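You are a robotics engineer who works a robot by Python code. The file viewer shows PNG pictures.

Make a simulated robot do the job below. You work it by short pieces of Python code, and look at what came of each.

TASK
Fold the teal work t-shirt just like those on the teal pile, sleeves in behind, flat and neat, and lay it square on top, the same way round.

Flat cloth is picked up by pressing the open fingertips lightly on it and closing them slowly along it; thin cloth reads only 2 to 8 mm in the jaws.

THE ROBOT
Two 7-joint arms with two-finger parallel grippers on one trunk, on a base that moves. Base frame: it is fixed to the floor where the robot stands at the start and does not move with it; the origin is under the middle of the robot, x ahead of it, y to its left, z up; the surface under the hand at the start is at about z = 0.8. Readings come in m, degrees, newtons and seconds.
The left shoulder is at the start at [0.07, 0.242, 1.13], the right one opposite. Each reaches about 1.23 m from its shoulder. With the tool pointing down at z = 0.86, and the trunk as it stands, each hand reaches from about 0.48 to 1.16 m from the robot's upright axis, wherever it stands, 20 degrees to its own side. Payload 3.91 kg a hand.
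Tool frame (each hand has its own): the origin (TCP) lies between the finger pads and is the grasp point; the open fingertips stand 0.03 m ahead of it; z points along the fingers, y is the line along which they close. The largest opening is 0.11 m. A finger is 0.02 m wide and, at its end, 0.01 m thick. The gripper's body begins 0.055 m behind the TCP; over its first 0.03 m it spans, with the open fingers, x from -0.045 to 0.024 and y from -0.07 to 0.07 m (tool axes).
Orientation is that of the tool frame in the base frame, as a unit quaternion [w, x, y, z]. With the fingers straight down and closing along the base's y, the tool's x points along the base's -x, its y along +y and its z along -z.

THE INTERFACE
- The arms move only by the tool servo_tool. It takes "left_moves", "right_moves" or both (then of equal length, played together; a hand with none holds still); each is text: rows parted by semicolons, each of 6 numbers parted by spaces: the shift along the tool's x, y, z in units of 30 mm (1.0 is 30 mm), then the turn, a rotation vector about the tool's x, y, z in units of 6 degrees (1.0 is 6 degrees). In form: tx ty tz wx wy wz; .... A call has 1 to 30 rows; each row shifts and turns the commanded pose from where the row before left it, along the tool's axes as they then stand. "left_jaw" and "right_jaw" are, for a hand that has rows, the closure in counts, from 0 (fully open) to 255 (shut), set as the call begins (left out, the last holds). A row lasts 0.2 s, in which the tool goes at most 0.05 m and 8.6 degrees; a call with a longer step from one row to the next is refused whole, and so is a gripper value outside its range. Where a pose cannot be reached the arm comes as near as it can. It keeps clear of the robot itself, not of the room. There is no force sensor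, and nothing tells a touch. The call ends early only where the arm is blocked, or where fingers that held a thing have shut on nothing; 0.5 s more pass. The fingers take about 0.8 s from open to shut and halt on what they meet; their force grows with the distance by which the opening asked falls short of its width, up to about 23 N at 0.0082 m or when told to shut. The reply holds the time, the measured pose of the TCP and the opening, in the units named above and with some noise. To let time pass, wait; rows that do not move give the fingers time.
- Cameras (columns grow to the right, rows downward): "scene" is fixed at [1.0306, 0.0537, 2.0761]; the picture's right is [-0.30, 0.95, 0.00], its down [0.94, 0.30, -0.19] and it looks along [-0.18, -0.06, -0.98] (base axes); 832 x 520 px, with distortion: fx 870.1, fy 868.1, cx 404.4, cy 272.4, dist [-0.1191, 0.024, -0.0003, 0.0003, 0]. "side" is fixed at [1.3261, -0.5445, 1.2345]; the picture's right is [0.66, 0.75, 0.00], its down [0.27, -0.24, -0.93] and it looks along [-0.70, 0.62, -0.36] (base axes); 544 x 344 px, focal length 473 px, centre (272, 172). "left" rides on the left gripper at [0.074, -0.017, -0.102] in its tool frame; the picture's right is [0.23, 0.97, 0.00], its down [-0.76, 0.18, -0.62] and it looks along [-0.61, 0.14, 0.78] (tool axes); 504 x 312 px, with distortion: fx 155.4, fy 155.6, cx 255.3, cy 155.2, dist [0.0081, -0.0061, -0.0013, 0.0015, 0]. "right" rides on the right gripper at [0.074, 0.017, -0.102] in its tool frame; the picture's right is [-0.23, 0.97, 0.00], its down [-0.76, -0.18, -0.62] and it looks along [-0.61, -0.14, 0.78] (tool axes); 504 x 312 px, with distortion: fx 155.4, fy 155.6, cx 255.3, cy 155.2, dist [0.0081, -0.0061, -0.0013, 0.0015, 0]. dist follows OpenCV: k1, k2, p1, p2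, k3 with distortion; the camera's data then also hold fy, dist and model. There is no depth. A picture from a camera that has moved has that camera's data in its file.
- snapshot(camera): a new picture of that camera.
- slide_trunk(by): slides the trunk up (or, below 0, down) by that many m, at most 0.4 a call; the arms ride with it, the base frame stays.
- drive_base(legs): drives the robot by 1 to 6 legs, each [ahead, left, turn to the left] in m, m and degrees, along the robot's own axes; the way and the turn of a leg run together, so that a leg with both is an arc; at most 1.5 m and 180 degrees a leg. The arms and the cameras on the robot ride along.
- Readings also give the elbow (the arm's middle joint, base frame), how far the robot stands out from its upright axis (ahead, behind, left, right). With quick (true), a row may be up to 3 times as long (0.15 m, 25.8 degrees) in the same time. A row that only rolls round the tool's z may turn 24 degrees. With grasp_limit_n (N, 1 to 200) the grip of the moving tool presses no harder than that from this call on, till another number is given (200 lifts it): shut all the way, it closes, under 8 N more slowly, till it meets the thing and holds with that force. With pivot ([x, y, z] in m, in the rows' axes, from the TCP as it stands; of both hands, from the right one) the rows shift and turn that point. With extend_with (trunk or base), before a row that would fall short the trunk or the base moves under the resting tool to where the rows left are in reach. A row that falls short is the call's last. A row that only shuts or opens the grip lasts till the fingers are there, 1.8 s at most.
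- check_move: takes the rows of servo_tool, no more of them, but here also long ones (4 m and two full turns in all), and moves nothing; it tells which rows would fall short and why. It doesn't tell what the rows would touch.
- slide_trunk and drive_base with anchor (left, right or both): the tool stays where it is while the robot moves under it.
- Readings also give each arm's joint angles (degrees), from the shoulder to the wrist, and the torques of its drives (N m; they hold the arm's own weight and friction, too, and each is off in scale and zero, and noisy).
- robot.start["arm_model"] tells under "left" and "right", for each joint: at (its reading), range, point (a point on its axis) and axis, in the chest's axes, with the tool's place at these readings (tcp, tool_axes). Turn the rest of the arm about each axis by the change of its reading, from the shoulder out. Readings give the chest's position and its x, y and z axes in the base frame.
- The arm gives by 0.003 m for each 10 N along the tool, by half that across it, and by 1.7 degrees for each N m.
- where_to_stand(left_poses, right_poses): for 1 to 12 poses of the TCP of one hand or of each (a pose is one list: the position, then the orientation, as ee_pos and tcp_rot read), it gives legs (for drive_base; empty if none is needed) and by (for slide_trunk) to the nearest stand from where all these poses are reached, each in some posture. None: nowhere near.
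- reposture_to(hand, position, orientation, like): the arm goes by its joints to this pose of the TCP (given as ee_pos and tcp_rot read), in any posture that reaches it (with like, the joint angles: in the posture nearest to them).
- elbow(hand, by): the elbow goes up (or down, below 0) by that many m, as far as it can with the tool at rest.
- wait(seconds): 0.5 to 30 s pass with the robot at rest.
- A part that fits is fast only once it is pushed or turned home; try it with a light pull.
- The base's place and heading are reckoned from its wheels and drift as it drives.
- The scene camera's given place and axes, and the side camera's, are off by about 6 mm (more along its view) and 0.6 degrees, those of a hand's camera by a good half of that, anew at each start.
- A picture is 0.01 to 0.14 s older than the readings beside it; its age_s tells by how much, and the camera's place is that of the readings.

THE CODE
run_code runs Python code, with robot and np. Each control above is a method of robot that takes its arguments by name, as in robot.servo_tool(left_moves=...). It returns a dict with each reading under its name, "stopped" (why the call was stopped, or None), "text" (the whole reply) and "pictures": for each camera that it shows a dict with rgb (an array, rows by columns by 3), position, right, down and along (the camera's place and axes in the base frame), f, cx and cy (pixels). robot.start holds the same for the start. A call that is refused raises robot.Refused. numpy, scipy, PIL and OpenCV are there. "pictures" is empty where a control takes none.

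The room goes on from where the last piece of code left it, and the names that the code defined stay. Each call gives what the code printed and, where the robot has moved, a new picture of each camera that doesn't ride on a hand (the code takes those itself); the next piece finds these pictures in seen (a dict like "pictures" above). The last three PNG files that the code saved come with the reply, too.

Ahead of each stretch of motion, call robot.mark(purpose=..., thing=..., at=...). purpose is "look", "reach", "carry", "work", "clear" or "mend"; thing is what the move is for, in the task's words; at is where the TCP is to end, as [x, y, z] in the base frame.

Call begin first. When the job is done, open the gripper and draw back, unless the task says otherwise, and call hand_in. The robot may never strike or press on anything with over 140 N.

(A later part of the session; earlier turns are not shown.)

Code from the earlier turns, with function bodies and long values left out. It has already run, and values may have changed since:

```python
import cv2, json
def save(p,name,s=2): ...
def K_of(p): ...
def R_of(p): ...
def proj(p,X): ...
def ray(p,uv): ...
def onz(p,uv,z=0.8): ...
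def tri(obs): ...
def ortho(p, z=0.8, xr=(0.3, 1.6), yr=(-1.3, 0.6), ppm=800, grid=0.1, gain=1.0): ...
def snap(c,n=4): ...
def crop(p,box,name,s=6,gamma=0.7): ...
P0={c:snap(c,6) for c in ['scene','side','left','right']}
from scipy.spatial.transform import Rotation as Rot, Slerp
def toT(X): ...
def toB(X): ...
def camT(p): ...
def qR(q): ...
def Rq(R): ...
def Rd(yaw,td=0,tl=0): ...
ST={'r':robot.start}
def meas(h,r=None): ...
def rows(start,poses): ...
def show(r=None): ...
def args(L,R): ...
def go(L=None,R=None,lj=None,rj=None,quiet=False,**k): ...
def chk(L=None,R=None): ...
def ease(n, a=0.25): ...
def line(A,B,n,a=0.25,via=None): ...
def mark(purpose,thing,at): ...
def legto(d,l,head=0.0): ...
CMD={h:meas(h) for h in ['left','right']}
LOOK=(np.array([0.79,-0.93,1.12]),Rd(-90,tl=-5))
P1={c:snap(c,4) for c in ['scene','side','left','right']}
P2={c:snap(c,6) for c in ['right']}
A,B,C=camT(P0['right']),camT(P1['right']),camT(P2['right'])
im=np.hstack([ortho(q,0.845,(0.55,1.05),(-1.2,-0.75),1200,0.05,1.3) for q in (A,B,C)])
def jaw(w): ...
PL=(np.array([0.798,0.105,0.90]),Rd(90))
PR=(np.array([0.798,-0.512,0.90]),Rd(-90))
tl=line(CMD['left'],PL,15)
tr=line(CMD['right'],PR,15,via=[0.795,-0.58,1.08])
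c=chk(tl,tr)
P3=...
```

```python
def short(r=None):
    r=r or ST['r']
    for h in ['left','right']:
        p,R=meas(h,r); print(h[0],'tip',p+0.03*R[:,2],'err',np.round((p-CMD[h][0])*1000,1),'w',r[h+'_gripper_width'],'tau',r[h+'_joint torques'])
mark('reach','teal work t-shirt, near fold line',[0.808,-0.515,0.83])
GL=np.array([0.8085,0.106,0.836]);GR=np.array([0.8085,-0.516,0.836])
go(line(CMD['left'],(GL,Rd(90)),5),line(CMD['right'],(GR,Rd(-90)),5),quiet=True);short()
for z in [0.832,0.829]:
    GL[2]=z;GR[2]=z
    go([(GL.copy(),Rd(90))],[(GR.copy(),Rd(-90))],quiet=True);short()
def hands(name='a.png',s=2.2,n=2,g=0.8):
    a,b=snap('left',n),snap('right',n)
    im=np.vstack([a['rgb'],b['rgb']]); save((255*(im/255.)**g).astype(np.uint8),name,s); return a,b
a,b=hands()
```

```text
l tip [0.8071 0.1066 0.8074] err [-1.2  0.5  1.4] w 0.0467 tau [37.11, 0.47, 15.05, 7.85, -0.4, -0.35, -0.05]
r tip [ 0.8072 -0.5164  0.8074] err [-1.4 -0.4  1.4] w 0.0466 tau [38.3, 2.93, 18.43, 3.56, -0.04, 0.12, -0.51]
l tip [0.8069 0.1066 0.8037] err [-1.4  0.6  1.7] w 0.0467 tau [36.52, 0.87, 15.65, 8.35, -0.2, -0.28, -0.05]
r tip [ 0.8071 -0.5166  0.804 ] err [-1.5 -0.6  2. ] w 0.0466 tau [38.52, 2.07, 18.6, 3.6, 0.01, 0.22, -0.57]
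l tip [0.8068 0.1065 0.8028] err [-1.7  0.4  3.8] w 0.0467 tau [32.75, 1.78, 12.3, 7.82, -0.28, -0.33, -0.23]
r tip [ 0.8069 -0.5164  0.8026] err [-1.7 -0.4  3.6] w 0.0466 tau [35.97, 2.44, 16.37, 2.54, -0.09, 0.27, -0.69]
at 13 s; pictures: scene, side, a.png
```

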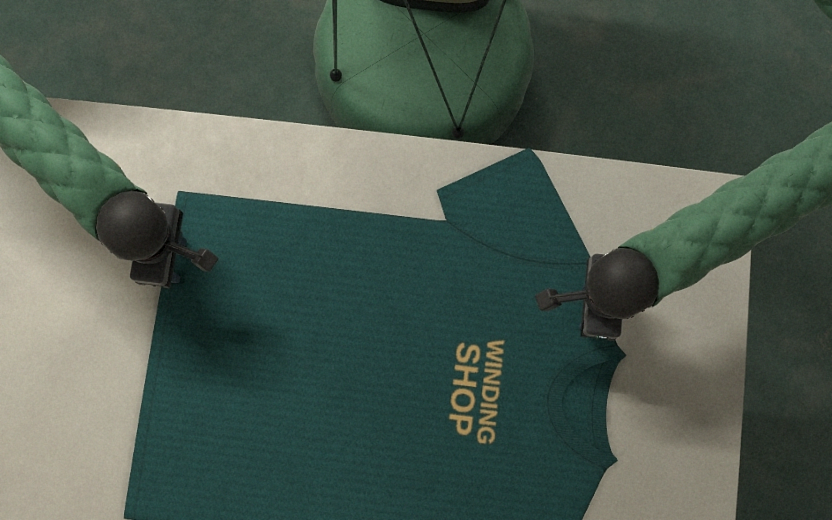

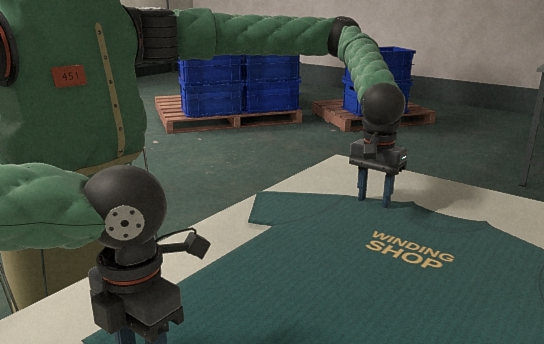

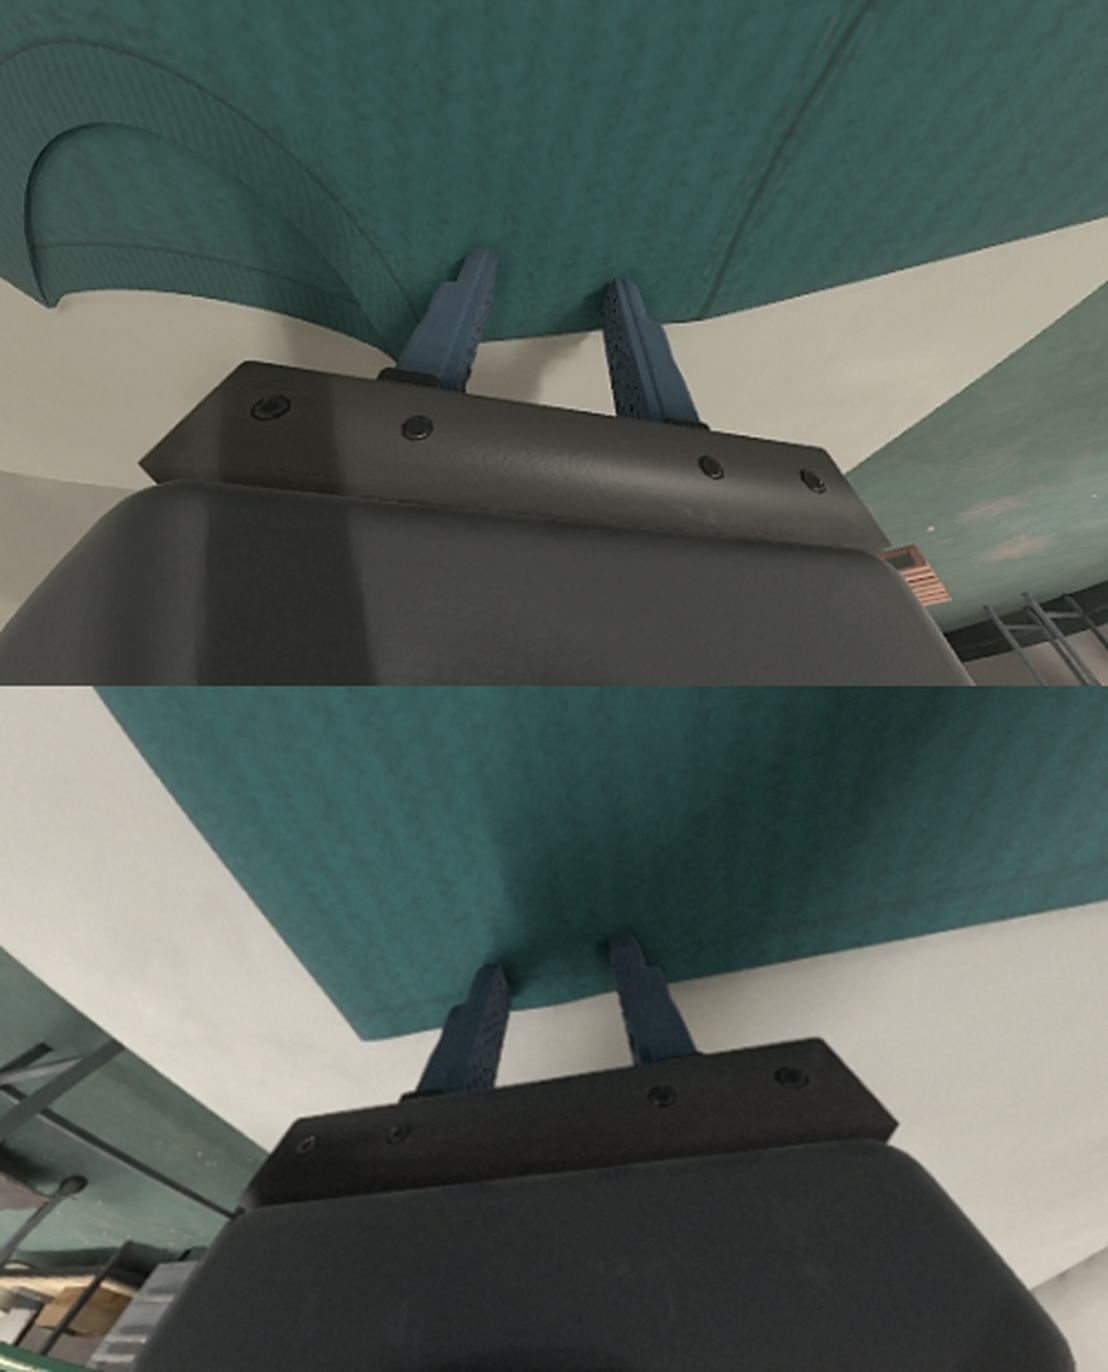

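```python
a,b=snap('left',8),snap('right',8)
P4={'left':a,'right':b,'scene':snap('scene',3),'side':snap('side',3)}
crop(a,(0,10,240,180),'a.png',5,0.6)
crop(b,(140,80,380,190),'b.png',5,0.6)
crop(P3['side'],(230,170,544,280),'c.png',4,0.7)
```

```text
at 13 s; pictures: a.png, b.png, c.png
```

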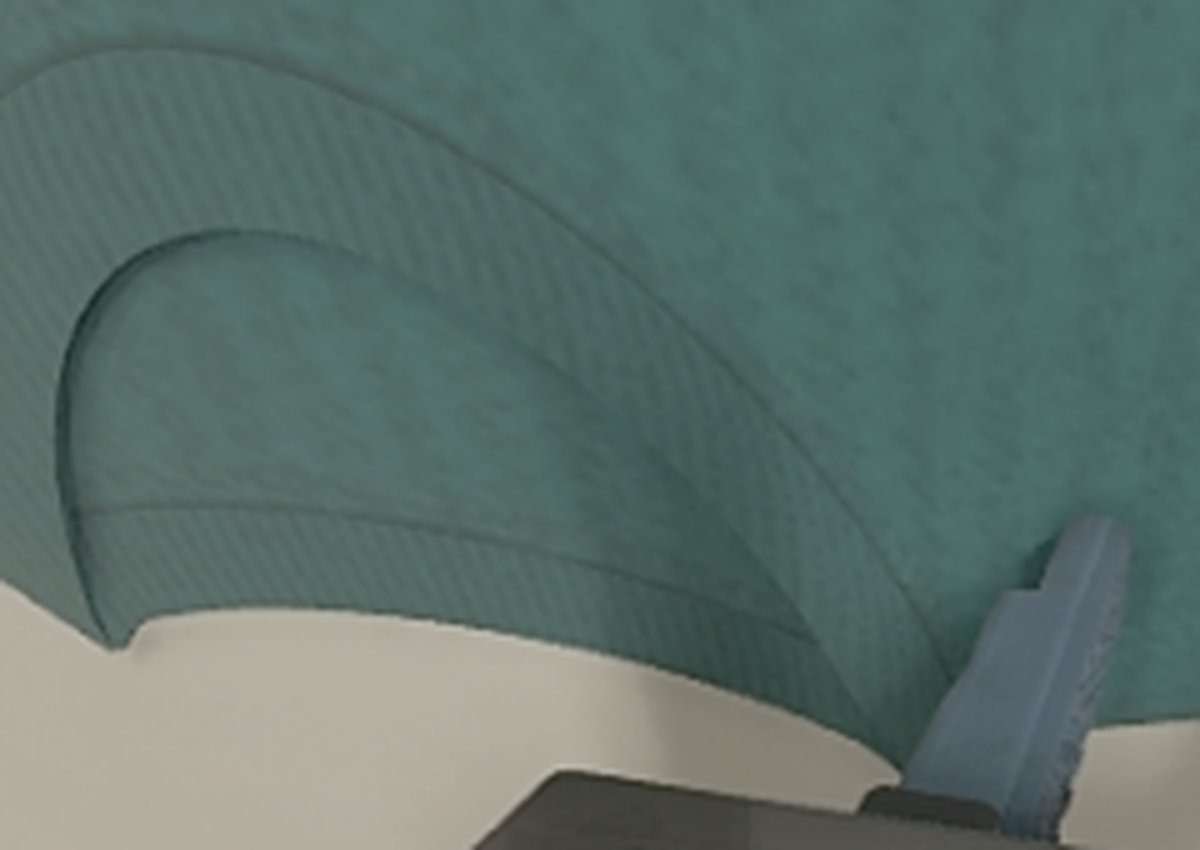

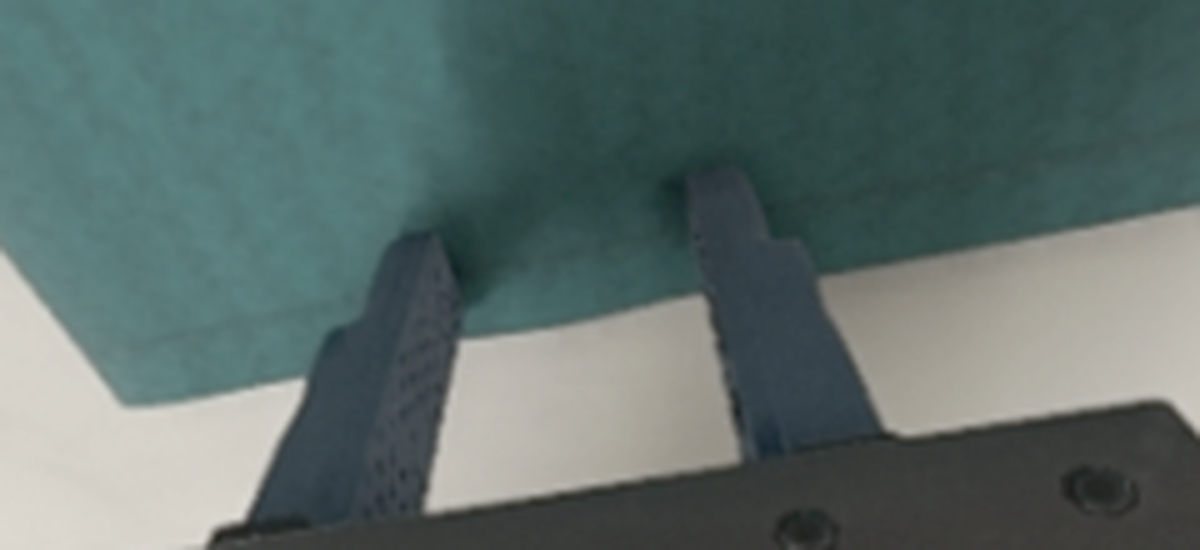

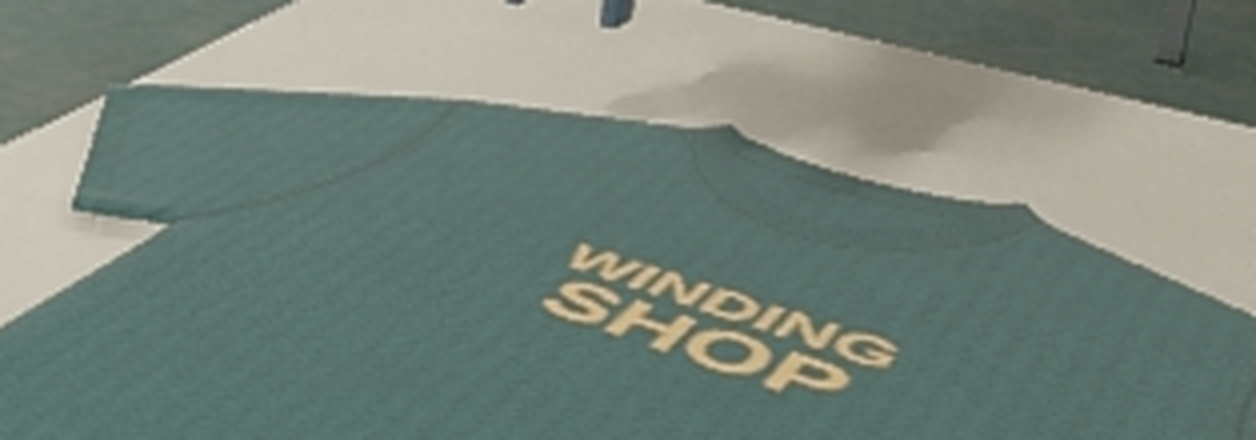

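```python
mark('work','teal work t-shirt, pinch near fold line',GR)
go([CMD['left']],[CMD['right']],255,255,quiet=True,grasp_limit_n=7);short();print(ST['r']['t'])
a,b=snap('left',3),snap('right',3)
im=np.vstack([a['rgb'][40:200,110:400],b['rgb'][40:200,110:400]]); save((255*(im/255.)**0.6).astype(np.uint8),'a.png',4)
```

```text
l tip [0.807  0.1058 0.8029] err [-1.7 -0.1  3.9] w 0.0044 tau [32.55, 0.67, 12.24, 7.95, -0.06, -0.44, -0.05]
r tip [ 0.8078 -0.5164  0.8025] err [-0.7 -0.3  3.5] w 0.0056 tau [34.24, 2.69, 15.72, 2.68, -0.07, 0.27, -0.65]
16.3
at 17 s; pictures: scene, side, a.png
```

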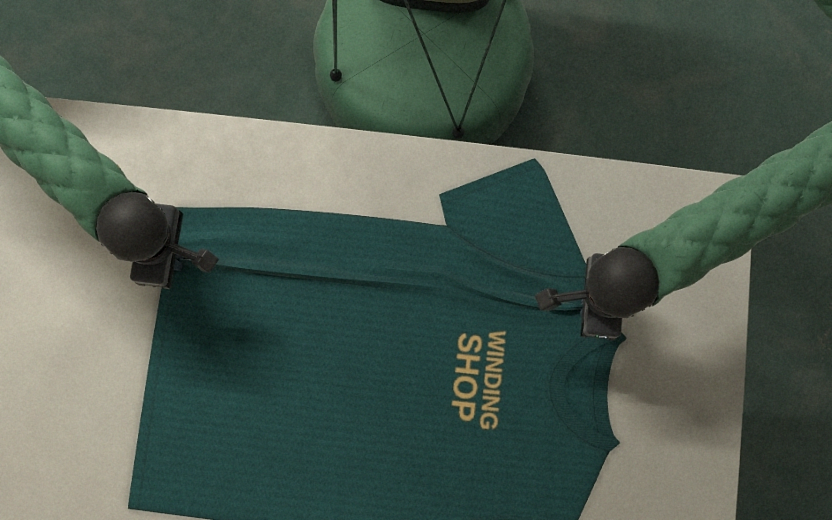

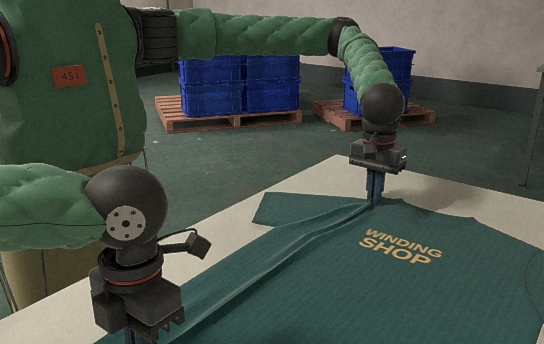

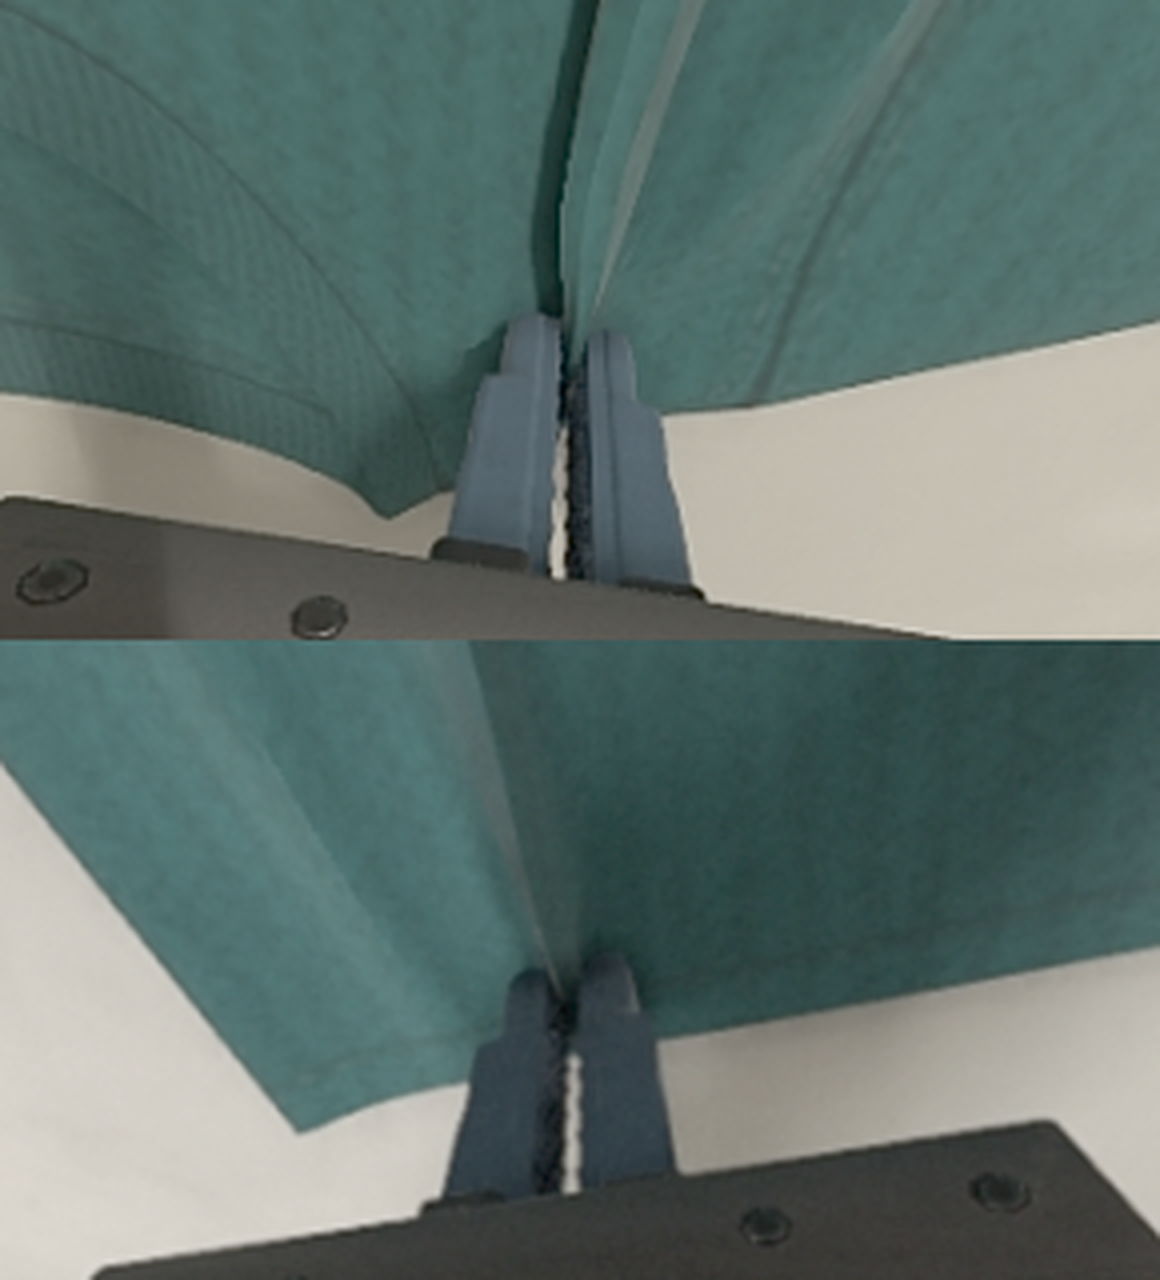

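```python
go([CMD['left']],[CMD['right']],255,255,quiet=True,grasp_limit_n=200);short()
Z0=0.831
TL=(np.array([0.95,0.108,Z0+0.27]),Rd(90));TR=(np.array([0.95,-0.518,Z0+0.27]),Rd(-90))
tl=line(CMD['left'],TL,15,via=[0.84,0.108,Z0+0.17]);tr=line(CMD['right'],TR,15,via=[0.84,-0.518,Z0+0.17])
c=chk(tl,tr)
if 'every row' in c['text']:
    mark('work','teal work t-shirt, fold near side under',TR[0])
    go(tl,tr)
    a,b=hands()
```

```text
l tip [0.8069 0.1061 0.8029] err [-1.7  0.2  3.9] w 0.004 tau [33.47, 1.58, 11.02, 7.47, -0.53, -0.16, -0.17]
r tip [ 0.808  -0.5164  0.8026] err [-0.5 -0.3  3.6] w 0.0046 tau [35.61, 3.31, 16.31, 3.0, -0.16, 0.27, -0.66]
every row is in reach
t 20.8 stopped None chest [ 0.121  -0.2087  1.1294]
left pos [0.9488 0.1087 1.1031] tip [0.9489 0.1087 1.0731] err mm [-1.2  0.7  2.1] rot err 0.3 w 0.0038 
   q [103.3, 49.2, -90.6, 91.7, -81.5, 98.5, -46.8] tau [44.92, -4.02, 15.87, 3.16, -0.49, -0.33, -0.07] elbow [0.5503 0.4193 1.217 ]
right pos [ 0.9489 -0.5179  1.1026] tip [ 0.9489 -0.5179  1.0726] err mm [-1.1  0.1  1.6] rot err 0.3 w 0.0046 
   q [100.7, 48.6, -86.9, 91.8, -83.0, 100.4, -45.8] tau [48.32, -2.45, 19.35, -0.22, -0.12, 0.44, -0.65] elbow [ 0.5579 -0.8323  1.204 ]
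at 21 s; pictures: scene, side, a.png
```

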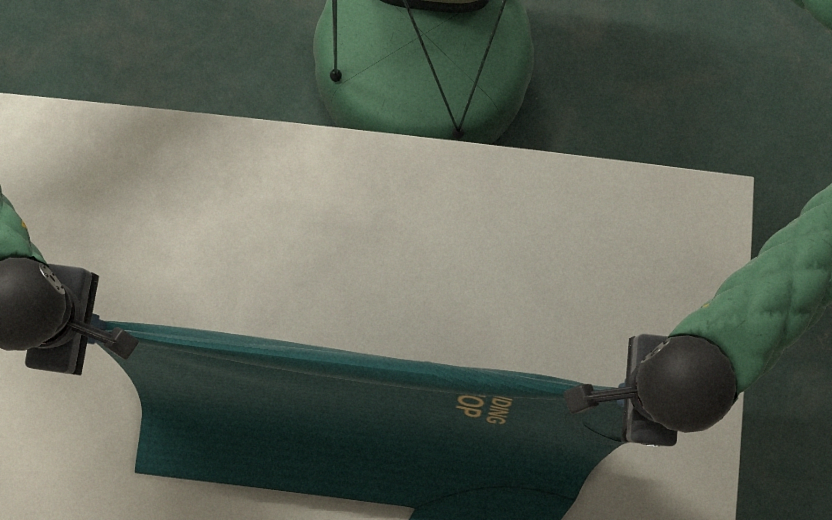

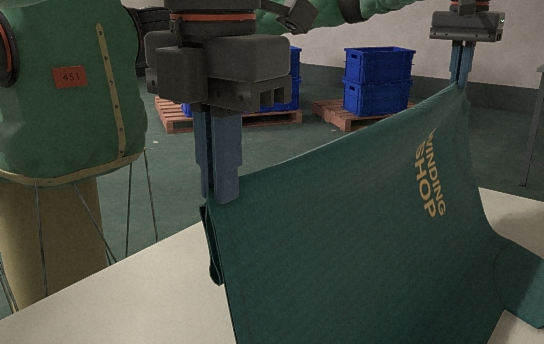

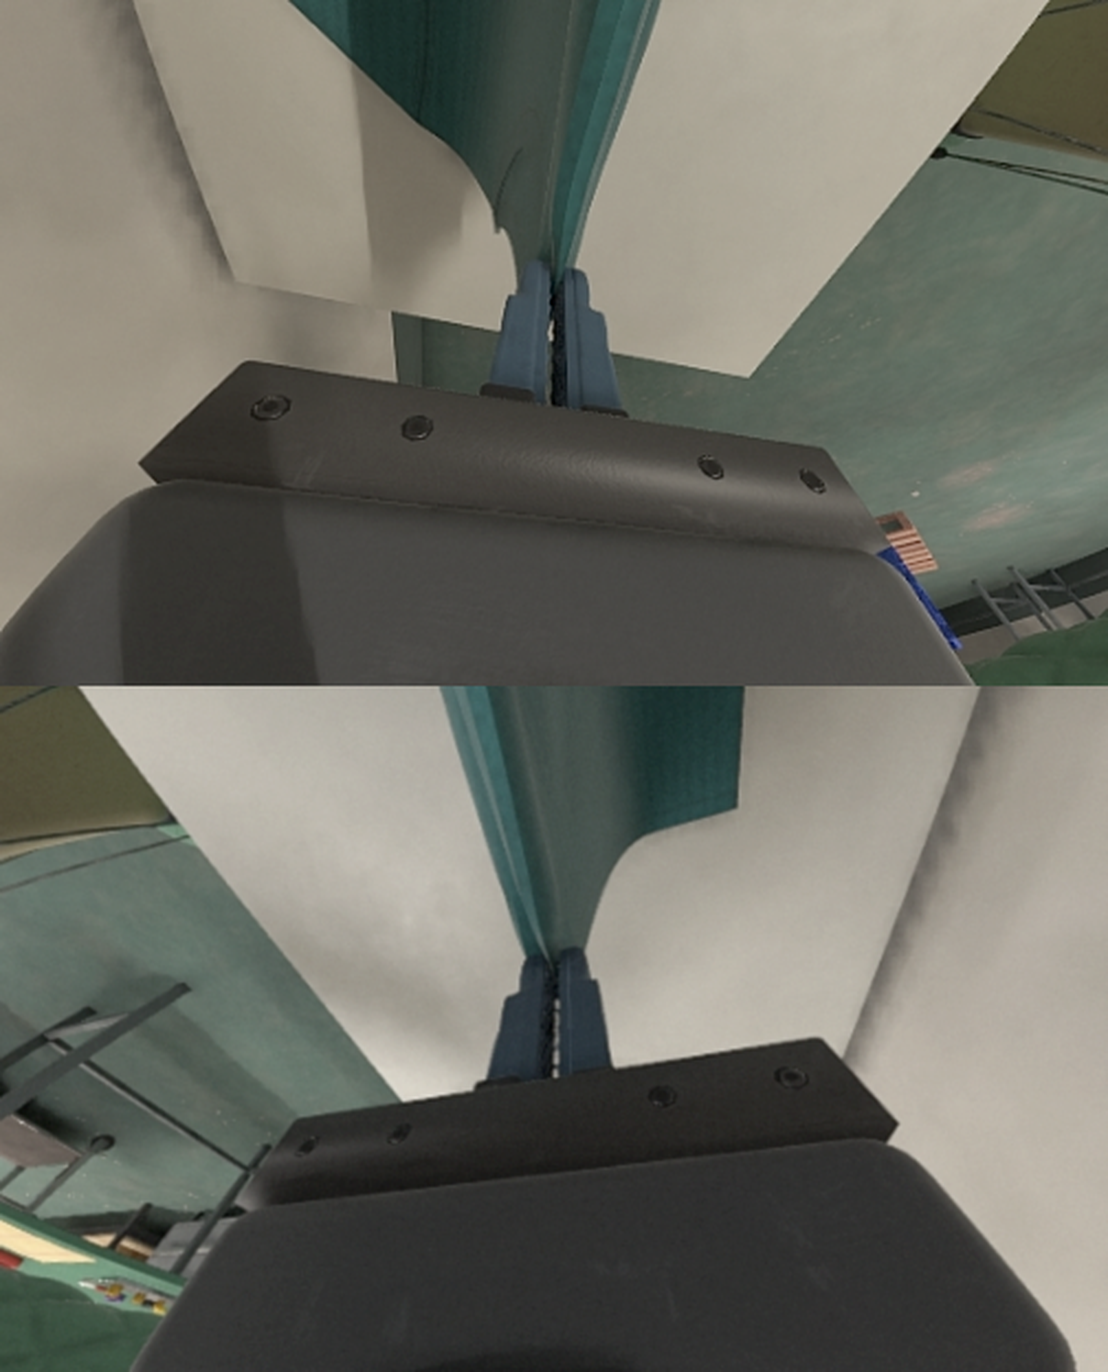

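```python
s=snap('side',5);sc=snap('scene',5)
crop(s,(150,60,544,344),'a.png',3.5,0.55)
crop(sc,(60,280,680,520),'b.png',2.5,0.55)
Sd=camT(s)
print(proj(Sd,[[0.94,-0.0,0.855],[0.94,-0.53,0.99],[0.94,-0.12,0.99]]))
```

```text
[[422.1687 213.188 ]
 [215.5233 282.7411]
 [402.612  161.037 ]]
at 22 s; pictures: a.png, b.png
```

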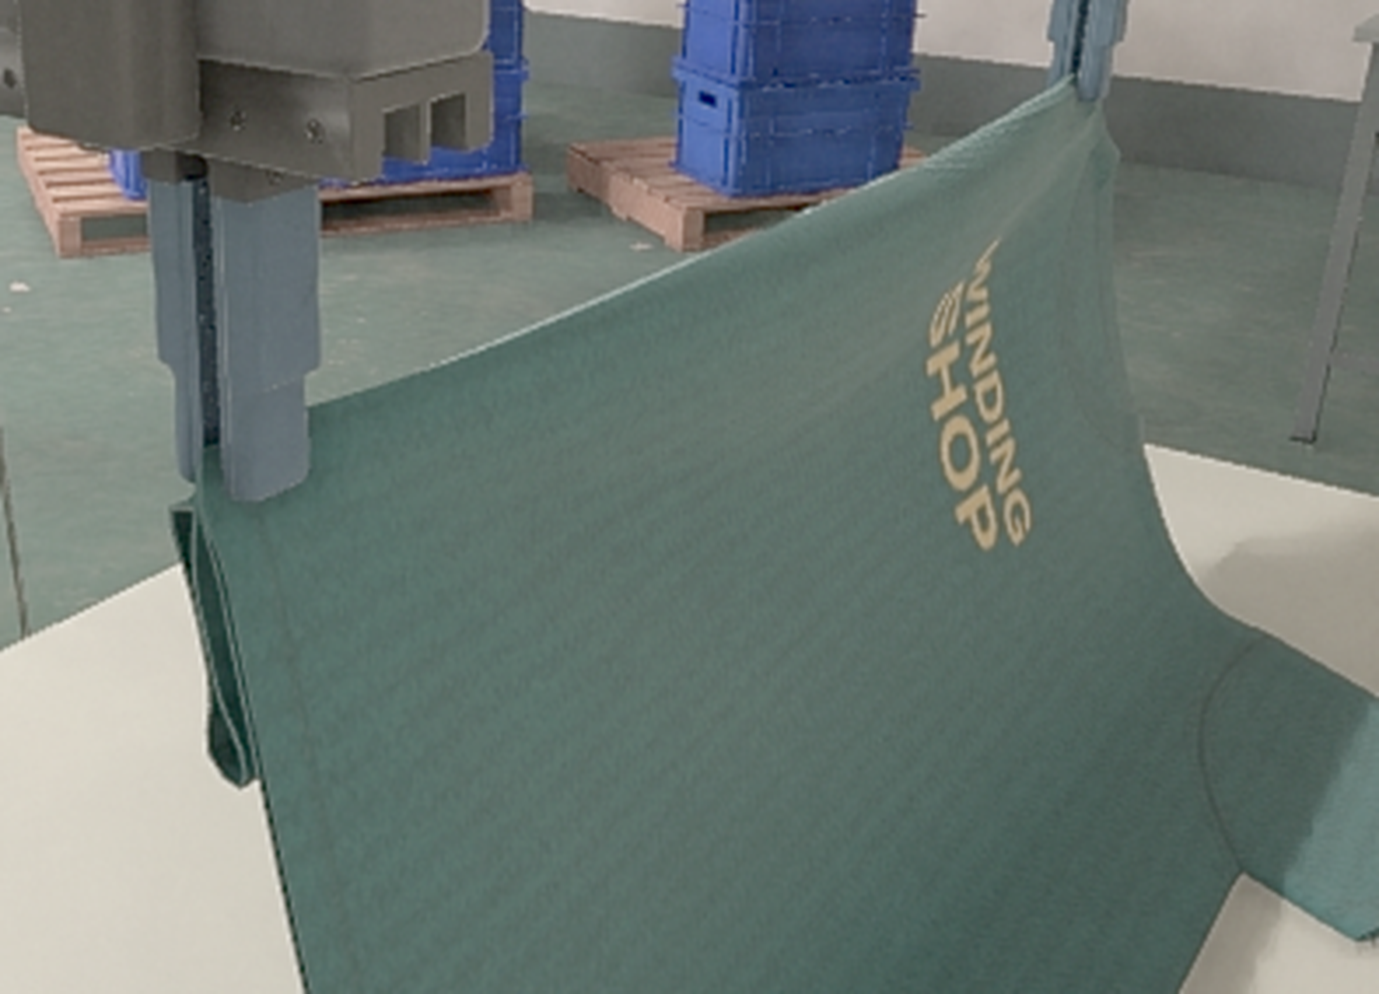

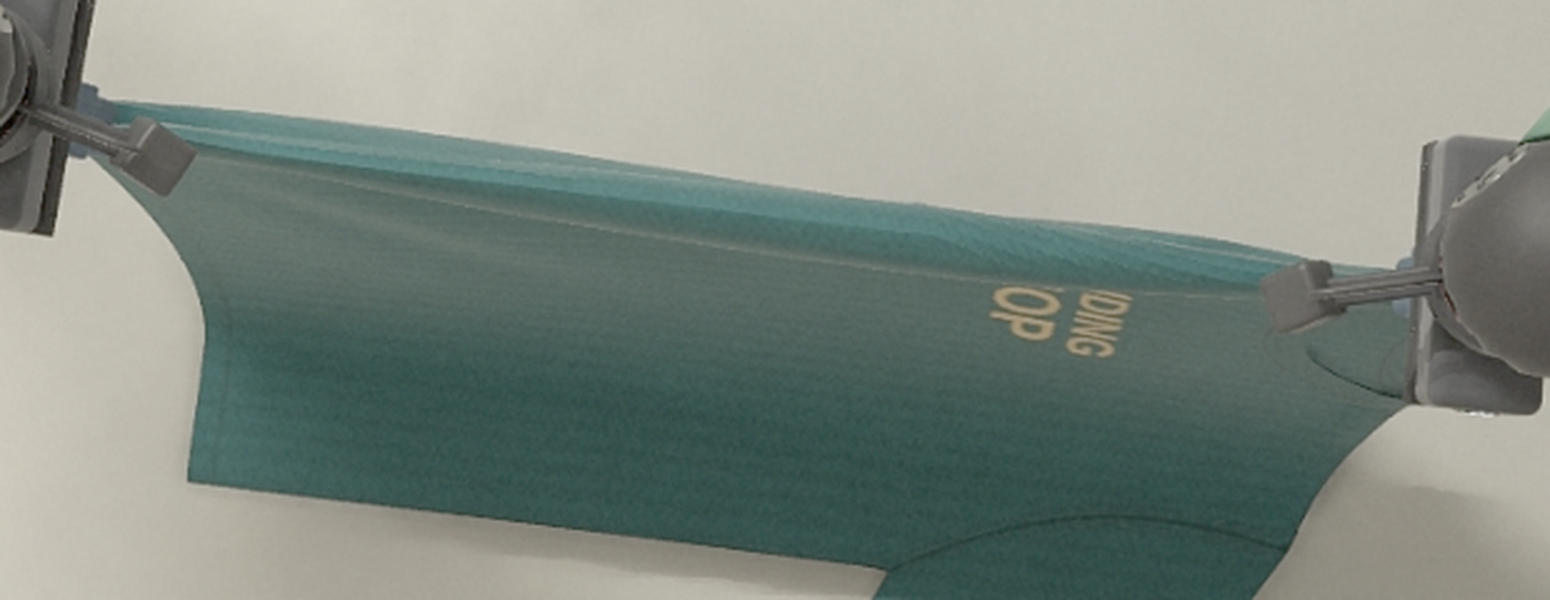

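```python
from scipy.interpolate import PchipInterpolator
def tipof(P): return P[0]+0.03*P[1][:,2]
def path(start,wps,n,a=0.2):
    """wps: list of (tip position, R); smooth path by arc length from the start pose"""
    pts=np.array([tipof(start)]+[np.array(w[0],float) for w in wps]); Rs=Rot.from_matrix([start[1]]+[w[1] for w in wps])
    seg=np.linalg.norm(np.diff(pts,axis=0),axis=1)+0.05*(Rs[:-1].inv()*Rs[1:]).magnitude()+1e-6
    s=np.r_[0,np.cumsum(seg)];s/=s[-1]
    f=PchipInterpolator(s,pts);sl=Slerp(s,Rs);out=[]
    for u in ease(n,a):
        u=min(u,1.0);R=sl(u).as_matrix();out.append((f(u)-0.03*R[:,2],R))
    return out
W=[(0.925,1.015,4),(0.84,0.925,16),(0.765,0.85,30),(0.715,0.8135,35)]
tl=path(CMD['left'],[([d,0.111,z],Rd(90,td=t)) for d,z,t in W],22)
tr=path(CMD['right'],[([d,-0.521,z],Rd(-90,td=t)) for d,z,t in W],22)
c=chk(tl,tr)
if 'every row' in c['text']:
    mark('work','teal work t-shirt, fold near side under',tr[-1][0])
    go(tl,tr)
    a,b=hands()
    sc=snap('scene',4);save(ortho(camT(sc),0.804,(0.55,1.2),(-0.7,0.35),1300,0.05,1.5),'b.png',1)
```

```text
every row is in reach
t 26.5 stopped None chest [ 0.116  -0.2086  1.1304]
left pos [0.6964 0.1112 0.8398] tip [0.7135 0.1112 0.8152] err mm [-1.4  0.2  1.7] rot err 0.1 w 0.0038 
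   q [82.0, 74.6, -101.0, 139.6, -140.6, 68.2, -13.4] tau [25.12, 3.68, 10.74, 10.21, -1.02, -0.24, -0.01] elbow [0.3544 0.5452 1.099 ]
right pos [ 0.6967 -0.521   0.84  ] tip [ 0.714  -0.5209  0.8155] err mm [-1.1  0.   1.9] rot err 0.3 w 0.0043 
   q [78.0, 74.0, -96.8, 139.8, -141.2, 69.3, -13.5] tau [23.47, 6.8, 14.63, 5.19, -0.73, 0.43, -0.55] elbow [ 0.3582 -0.9612  1.089 ]
at 28 s; pictures: scene, side, a.png, b.png
```

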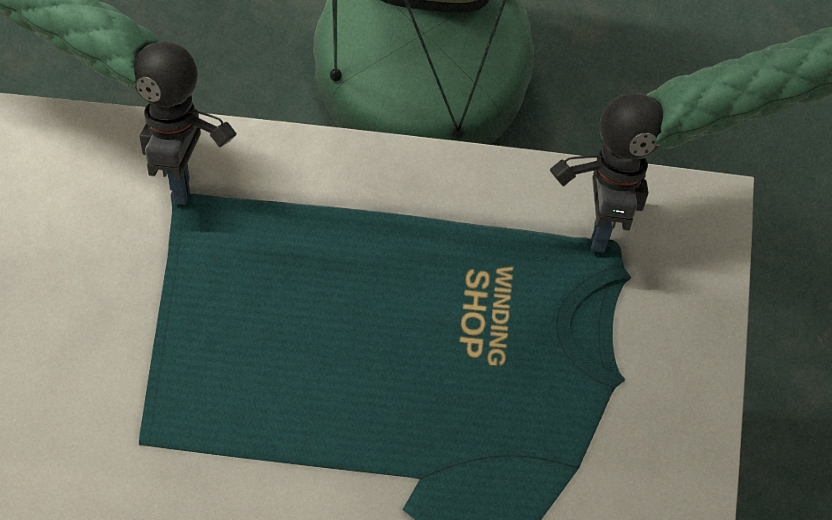

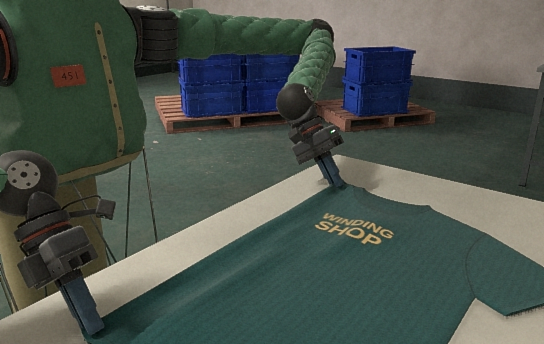

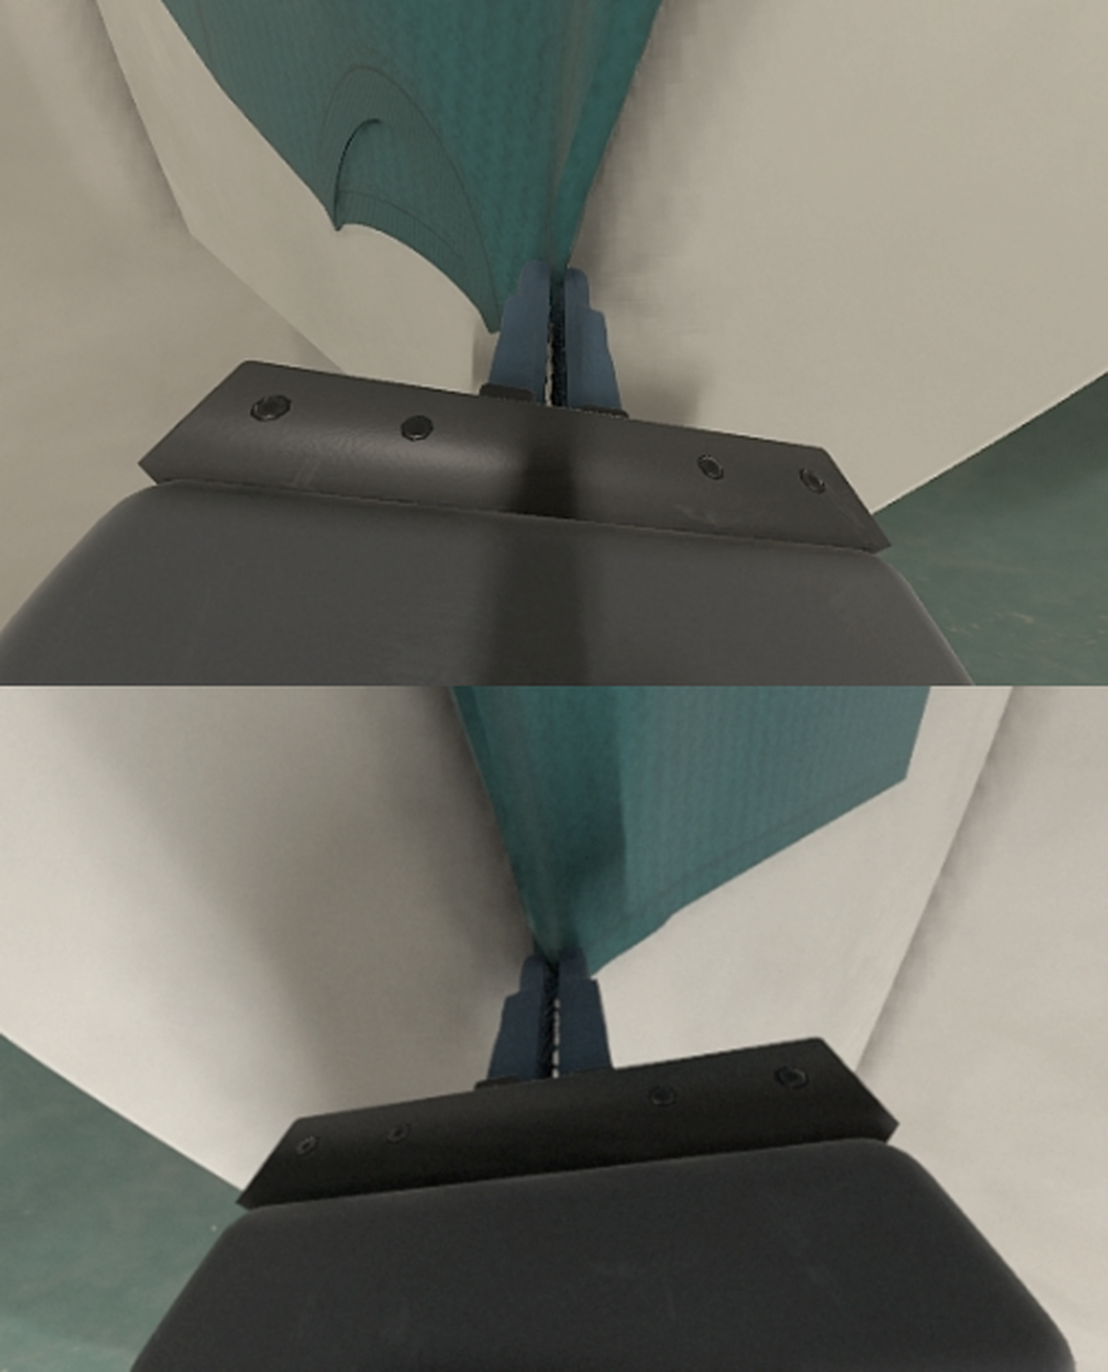

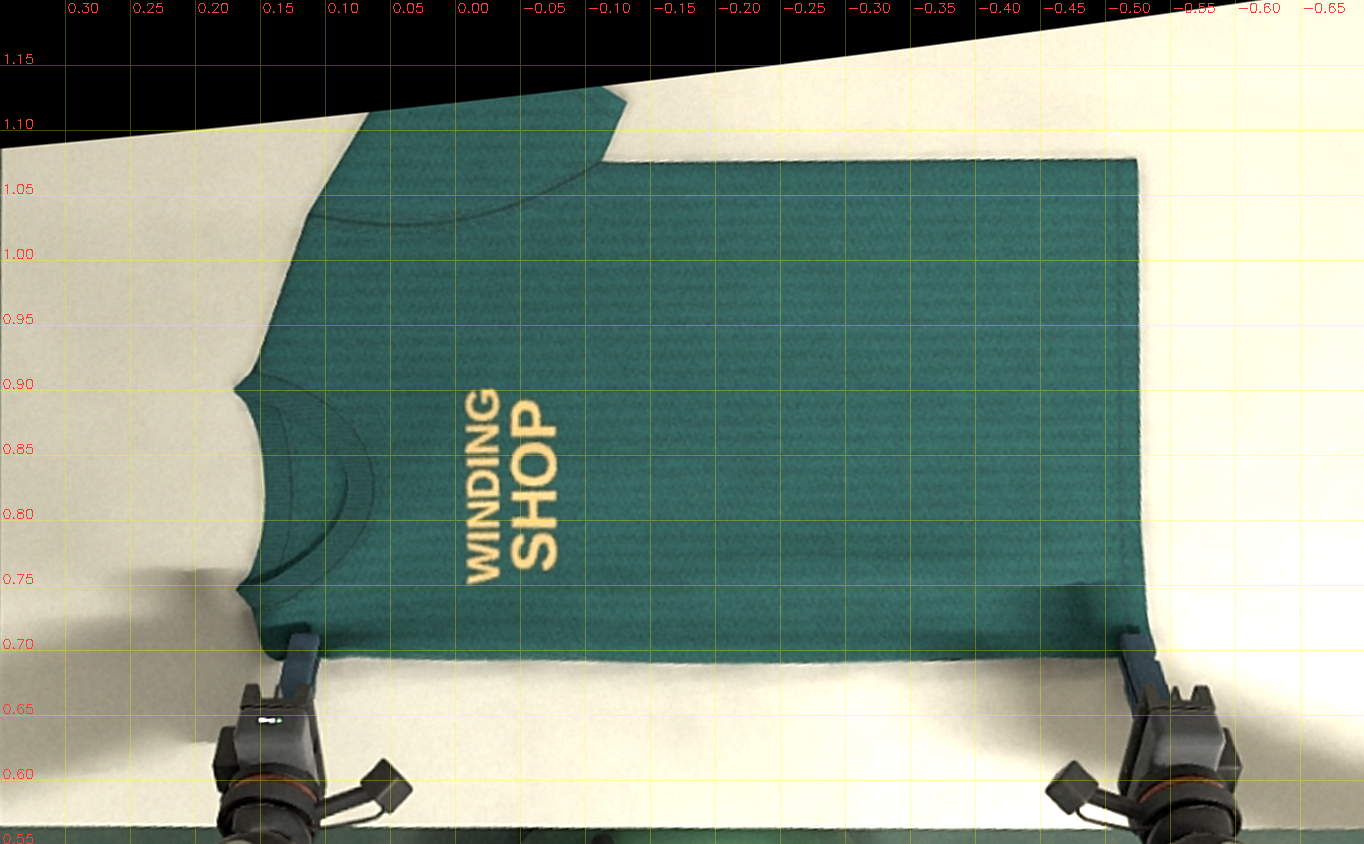

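```python
mark('clear','teal work t-shirt',[0.66,-0.519,0.875])
tl=[CMD['left']]+path(CMD['left'],[([0.69,0.110,0.828],Rd(90,td=35)),([0.678,0.110,0.855],Rd(90,td=32))],6)
tr=[CMD['right']]+path(CMD['right'],[([0.69,-0.52,0.828],Rd(-90,td=35)),([0.678,-0.52,0.855],Rd(-90,td=32))],6)
tl=[CMD['left']]+tl;tr=[CMD['right']]+tr
c=chk(tl,tr)
if 'every row' in c['text']:
    go(tl,tr,jaw(0.022),jaw(0.022),quiet=True);short()
    a,b=hands()
    sc=snap('scene',4);save(ortho(camT(sc),0.804,(0.55,1.2),(-0.7,0.35),1300,0.05,1.5),'b.png',1)
```

```text
every row is in reach
l tip [0.6769 0.1105 0.8562] err [-1.1  0.3  1.2] w 0.0218 tau [22.51, 1.6, 10.67, 9.94, -1.13, -0.37, 0.04]
r tip [ 0.6774 -0.5196  0.8565] err [-0.7  0.3  1.5] w 0.0223 tau [21.8, 3.91, 13.77, 4.62, -0.65, 0.05, -0.57]
at 30 s; pictures: scene, side, a.png, b.png
```

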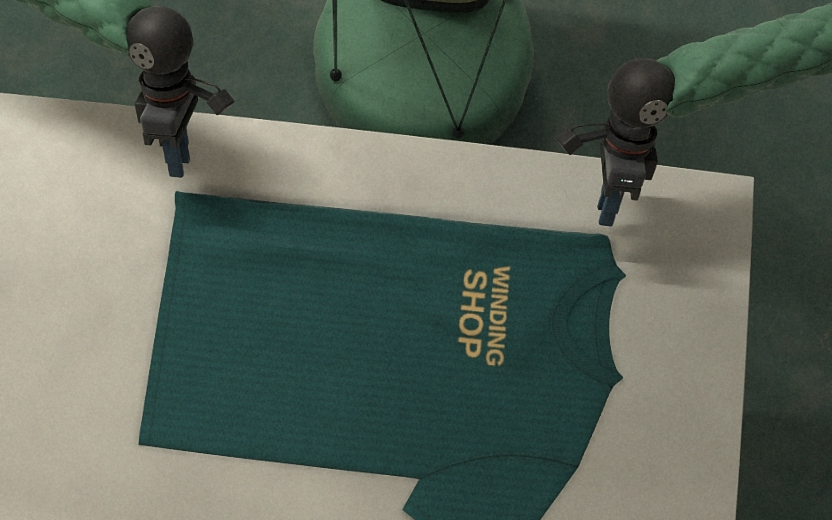

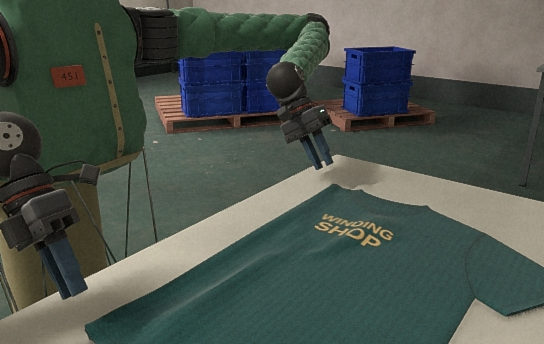

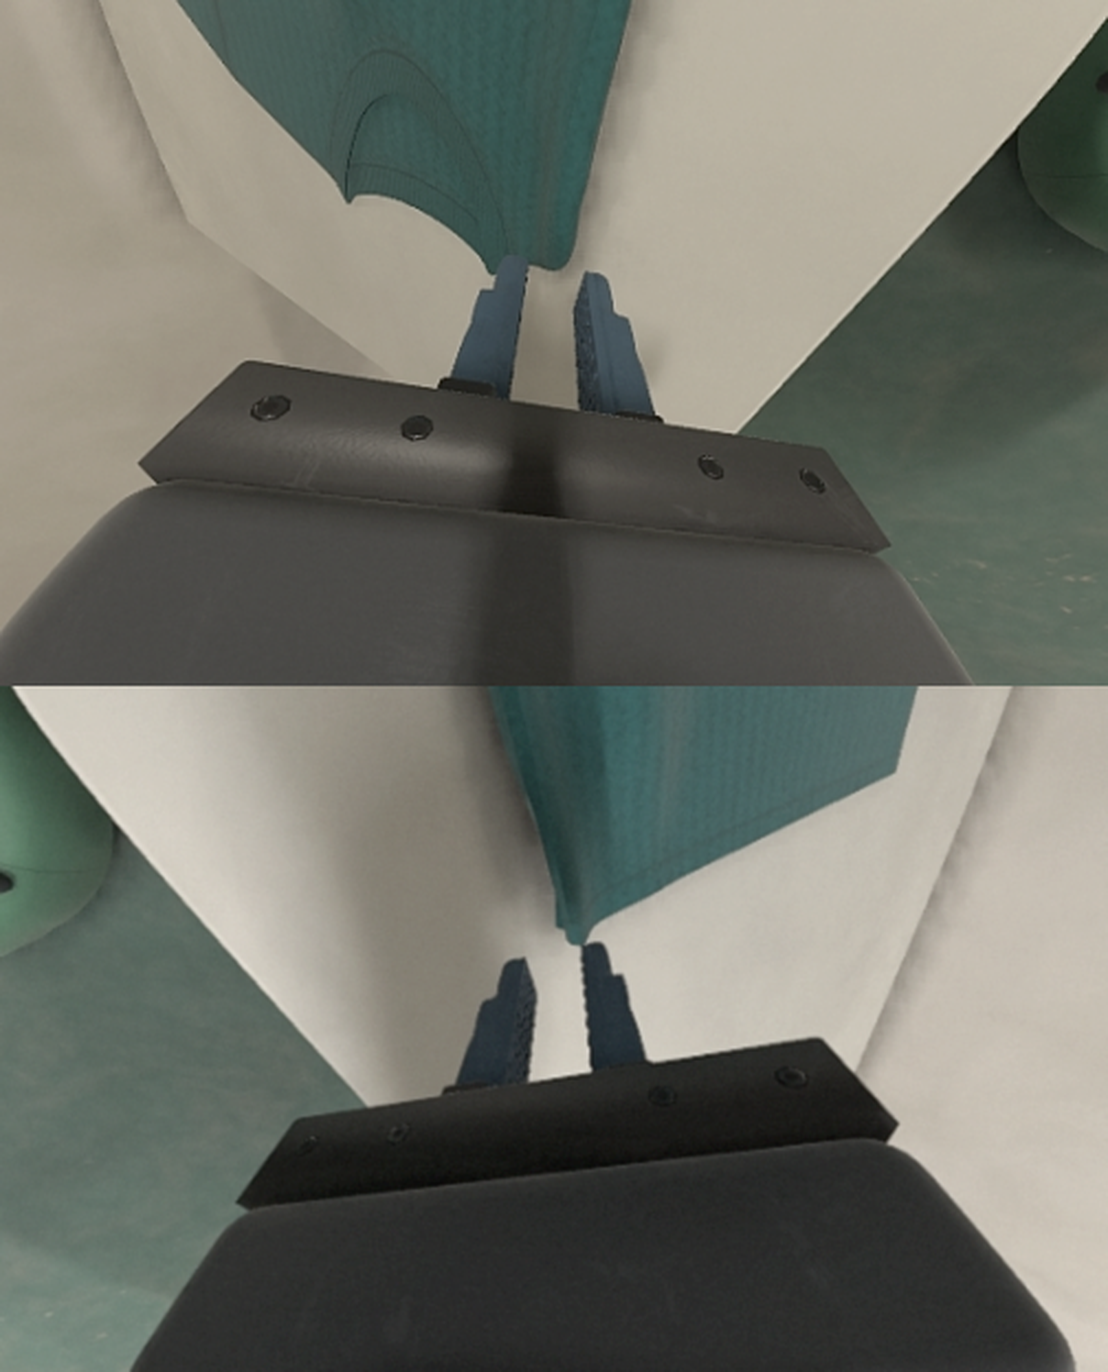

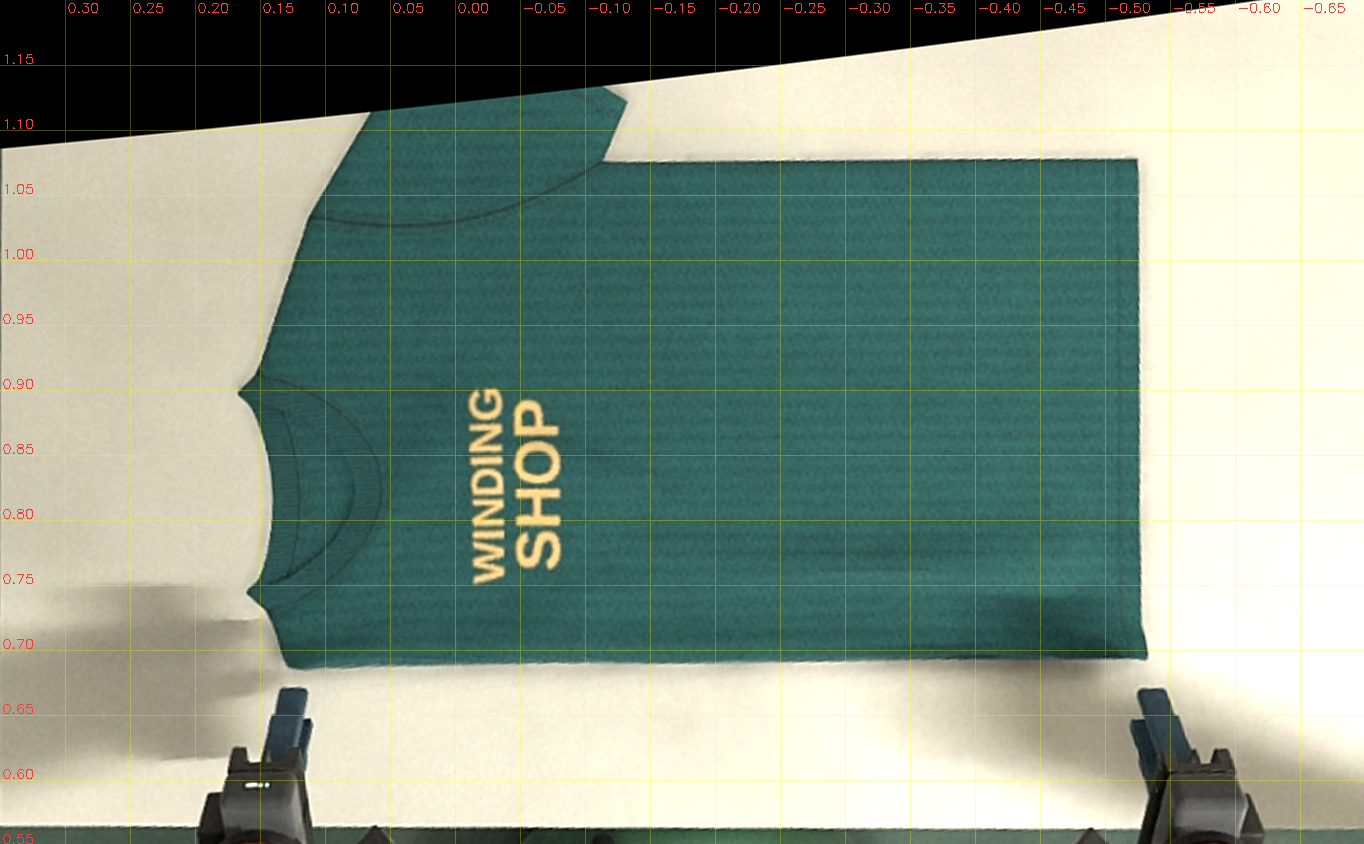

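```python
s=snap('side',8);sc=snap('scene',8)
def enh(a,lo=None,hi=None):
    g=a.astype(float); g=cv2.GaussianBlur(g,(0,0),0.8)
    lo=20 if lo is None else lo; hi=110 if hi is None else hi
    return (255*np.clip((g-lo)/(hi-lo),0,1)).astype(np.uint8)
save(enh(s['rgb'][170:344,60:460]),'a.png',3.5)
save(enh(ortho(camT(sc),0.804,(0.65,1.15),(-0.6,0.25),1600,0),30,100),'b.png',1)
```

```text
at 30 s; pictures: a.png, b.png
```

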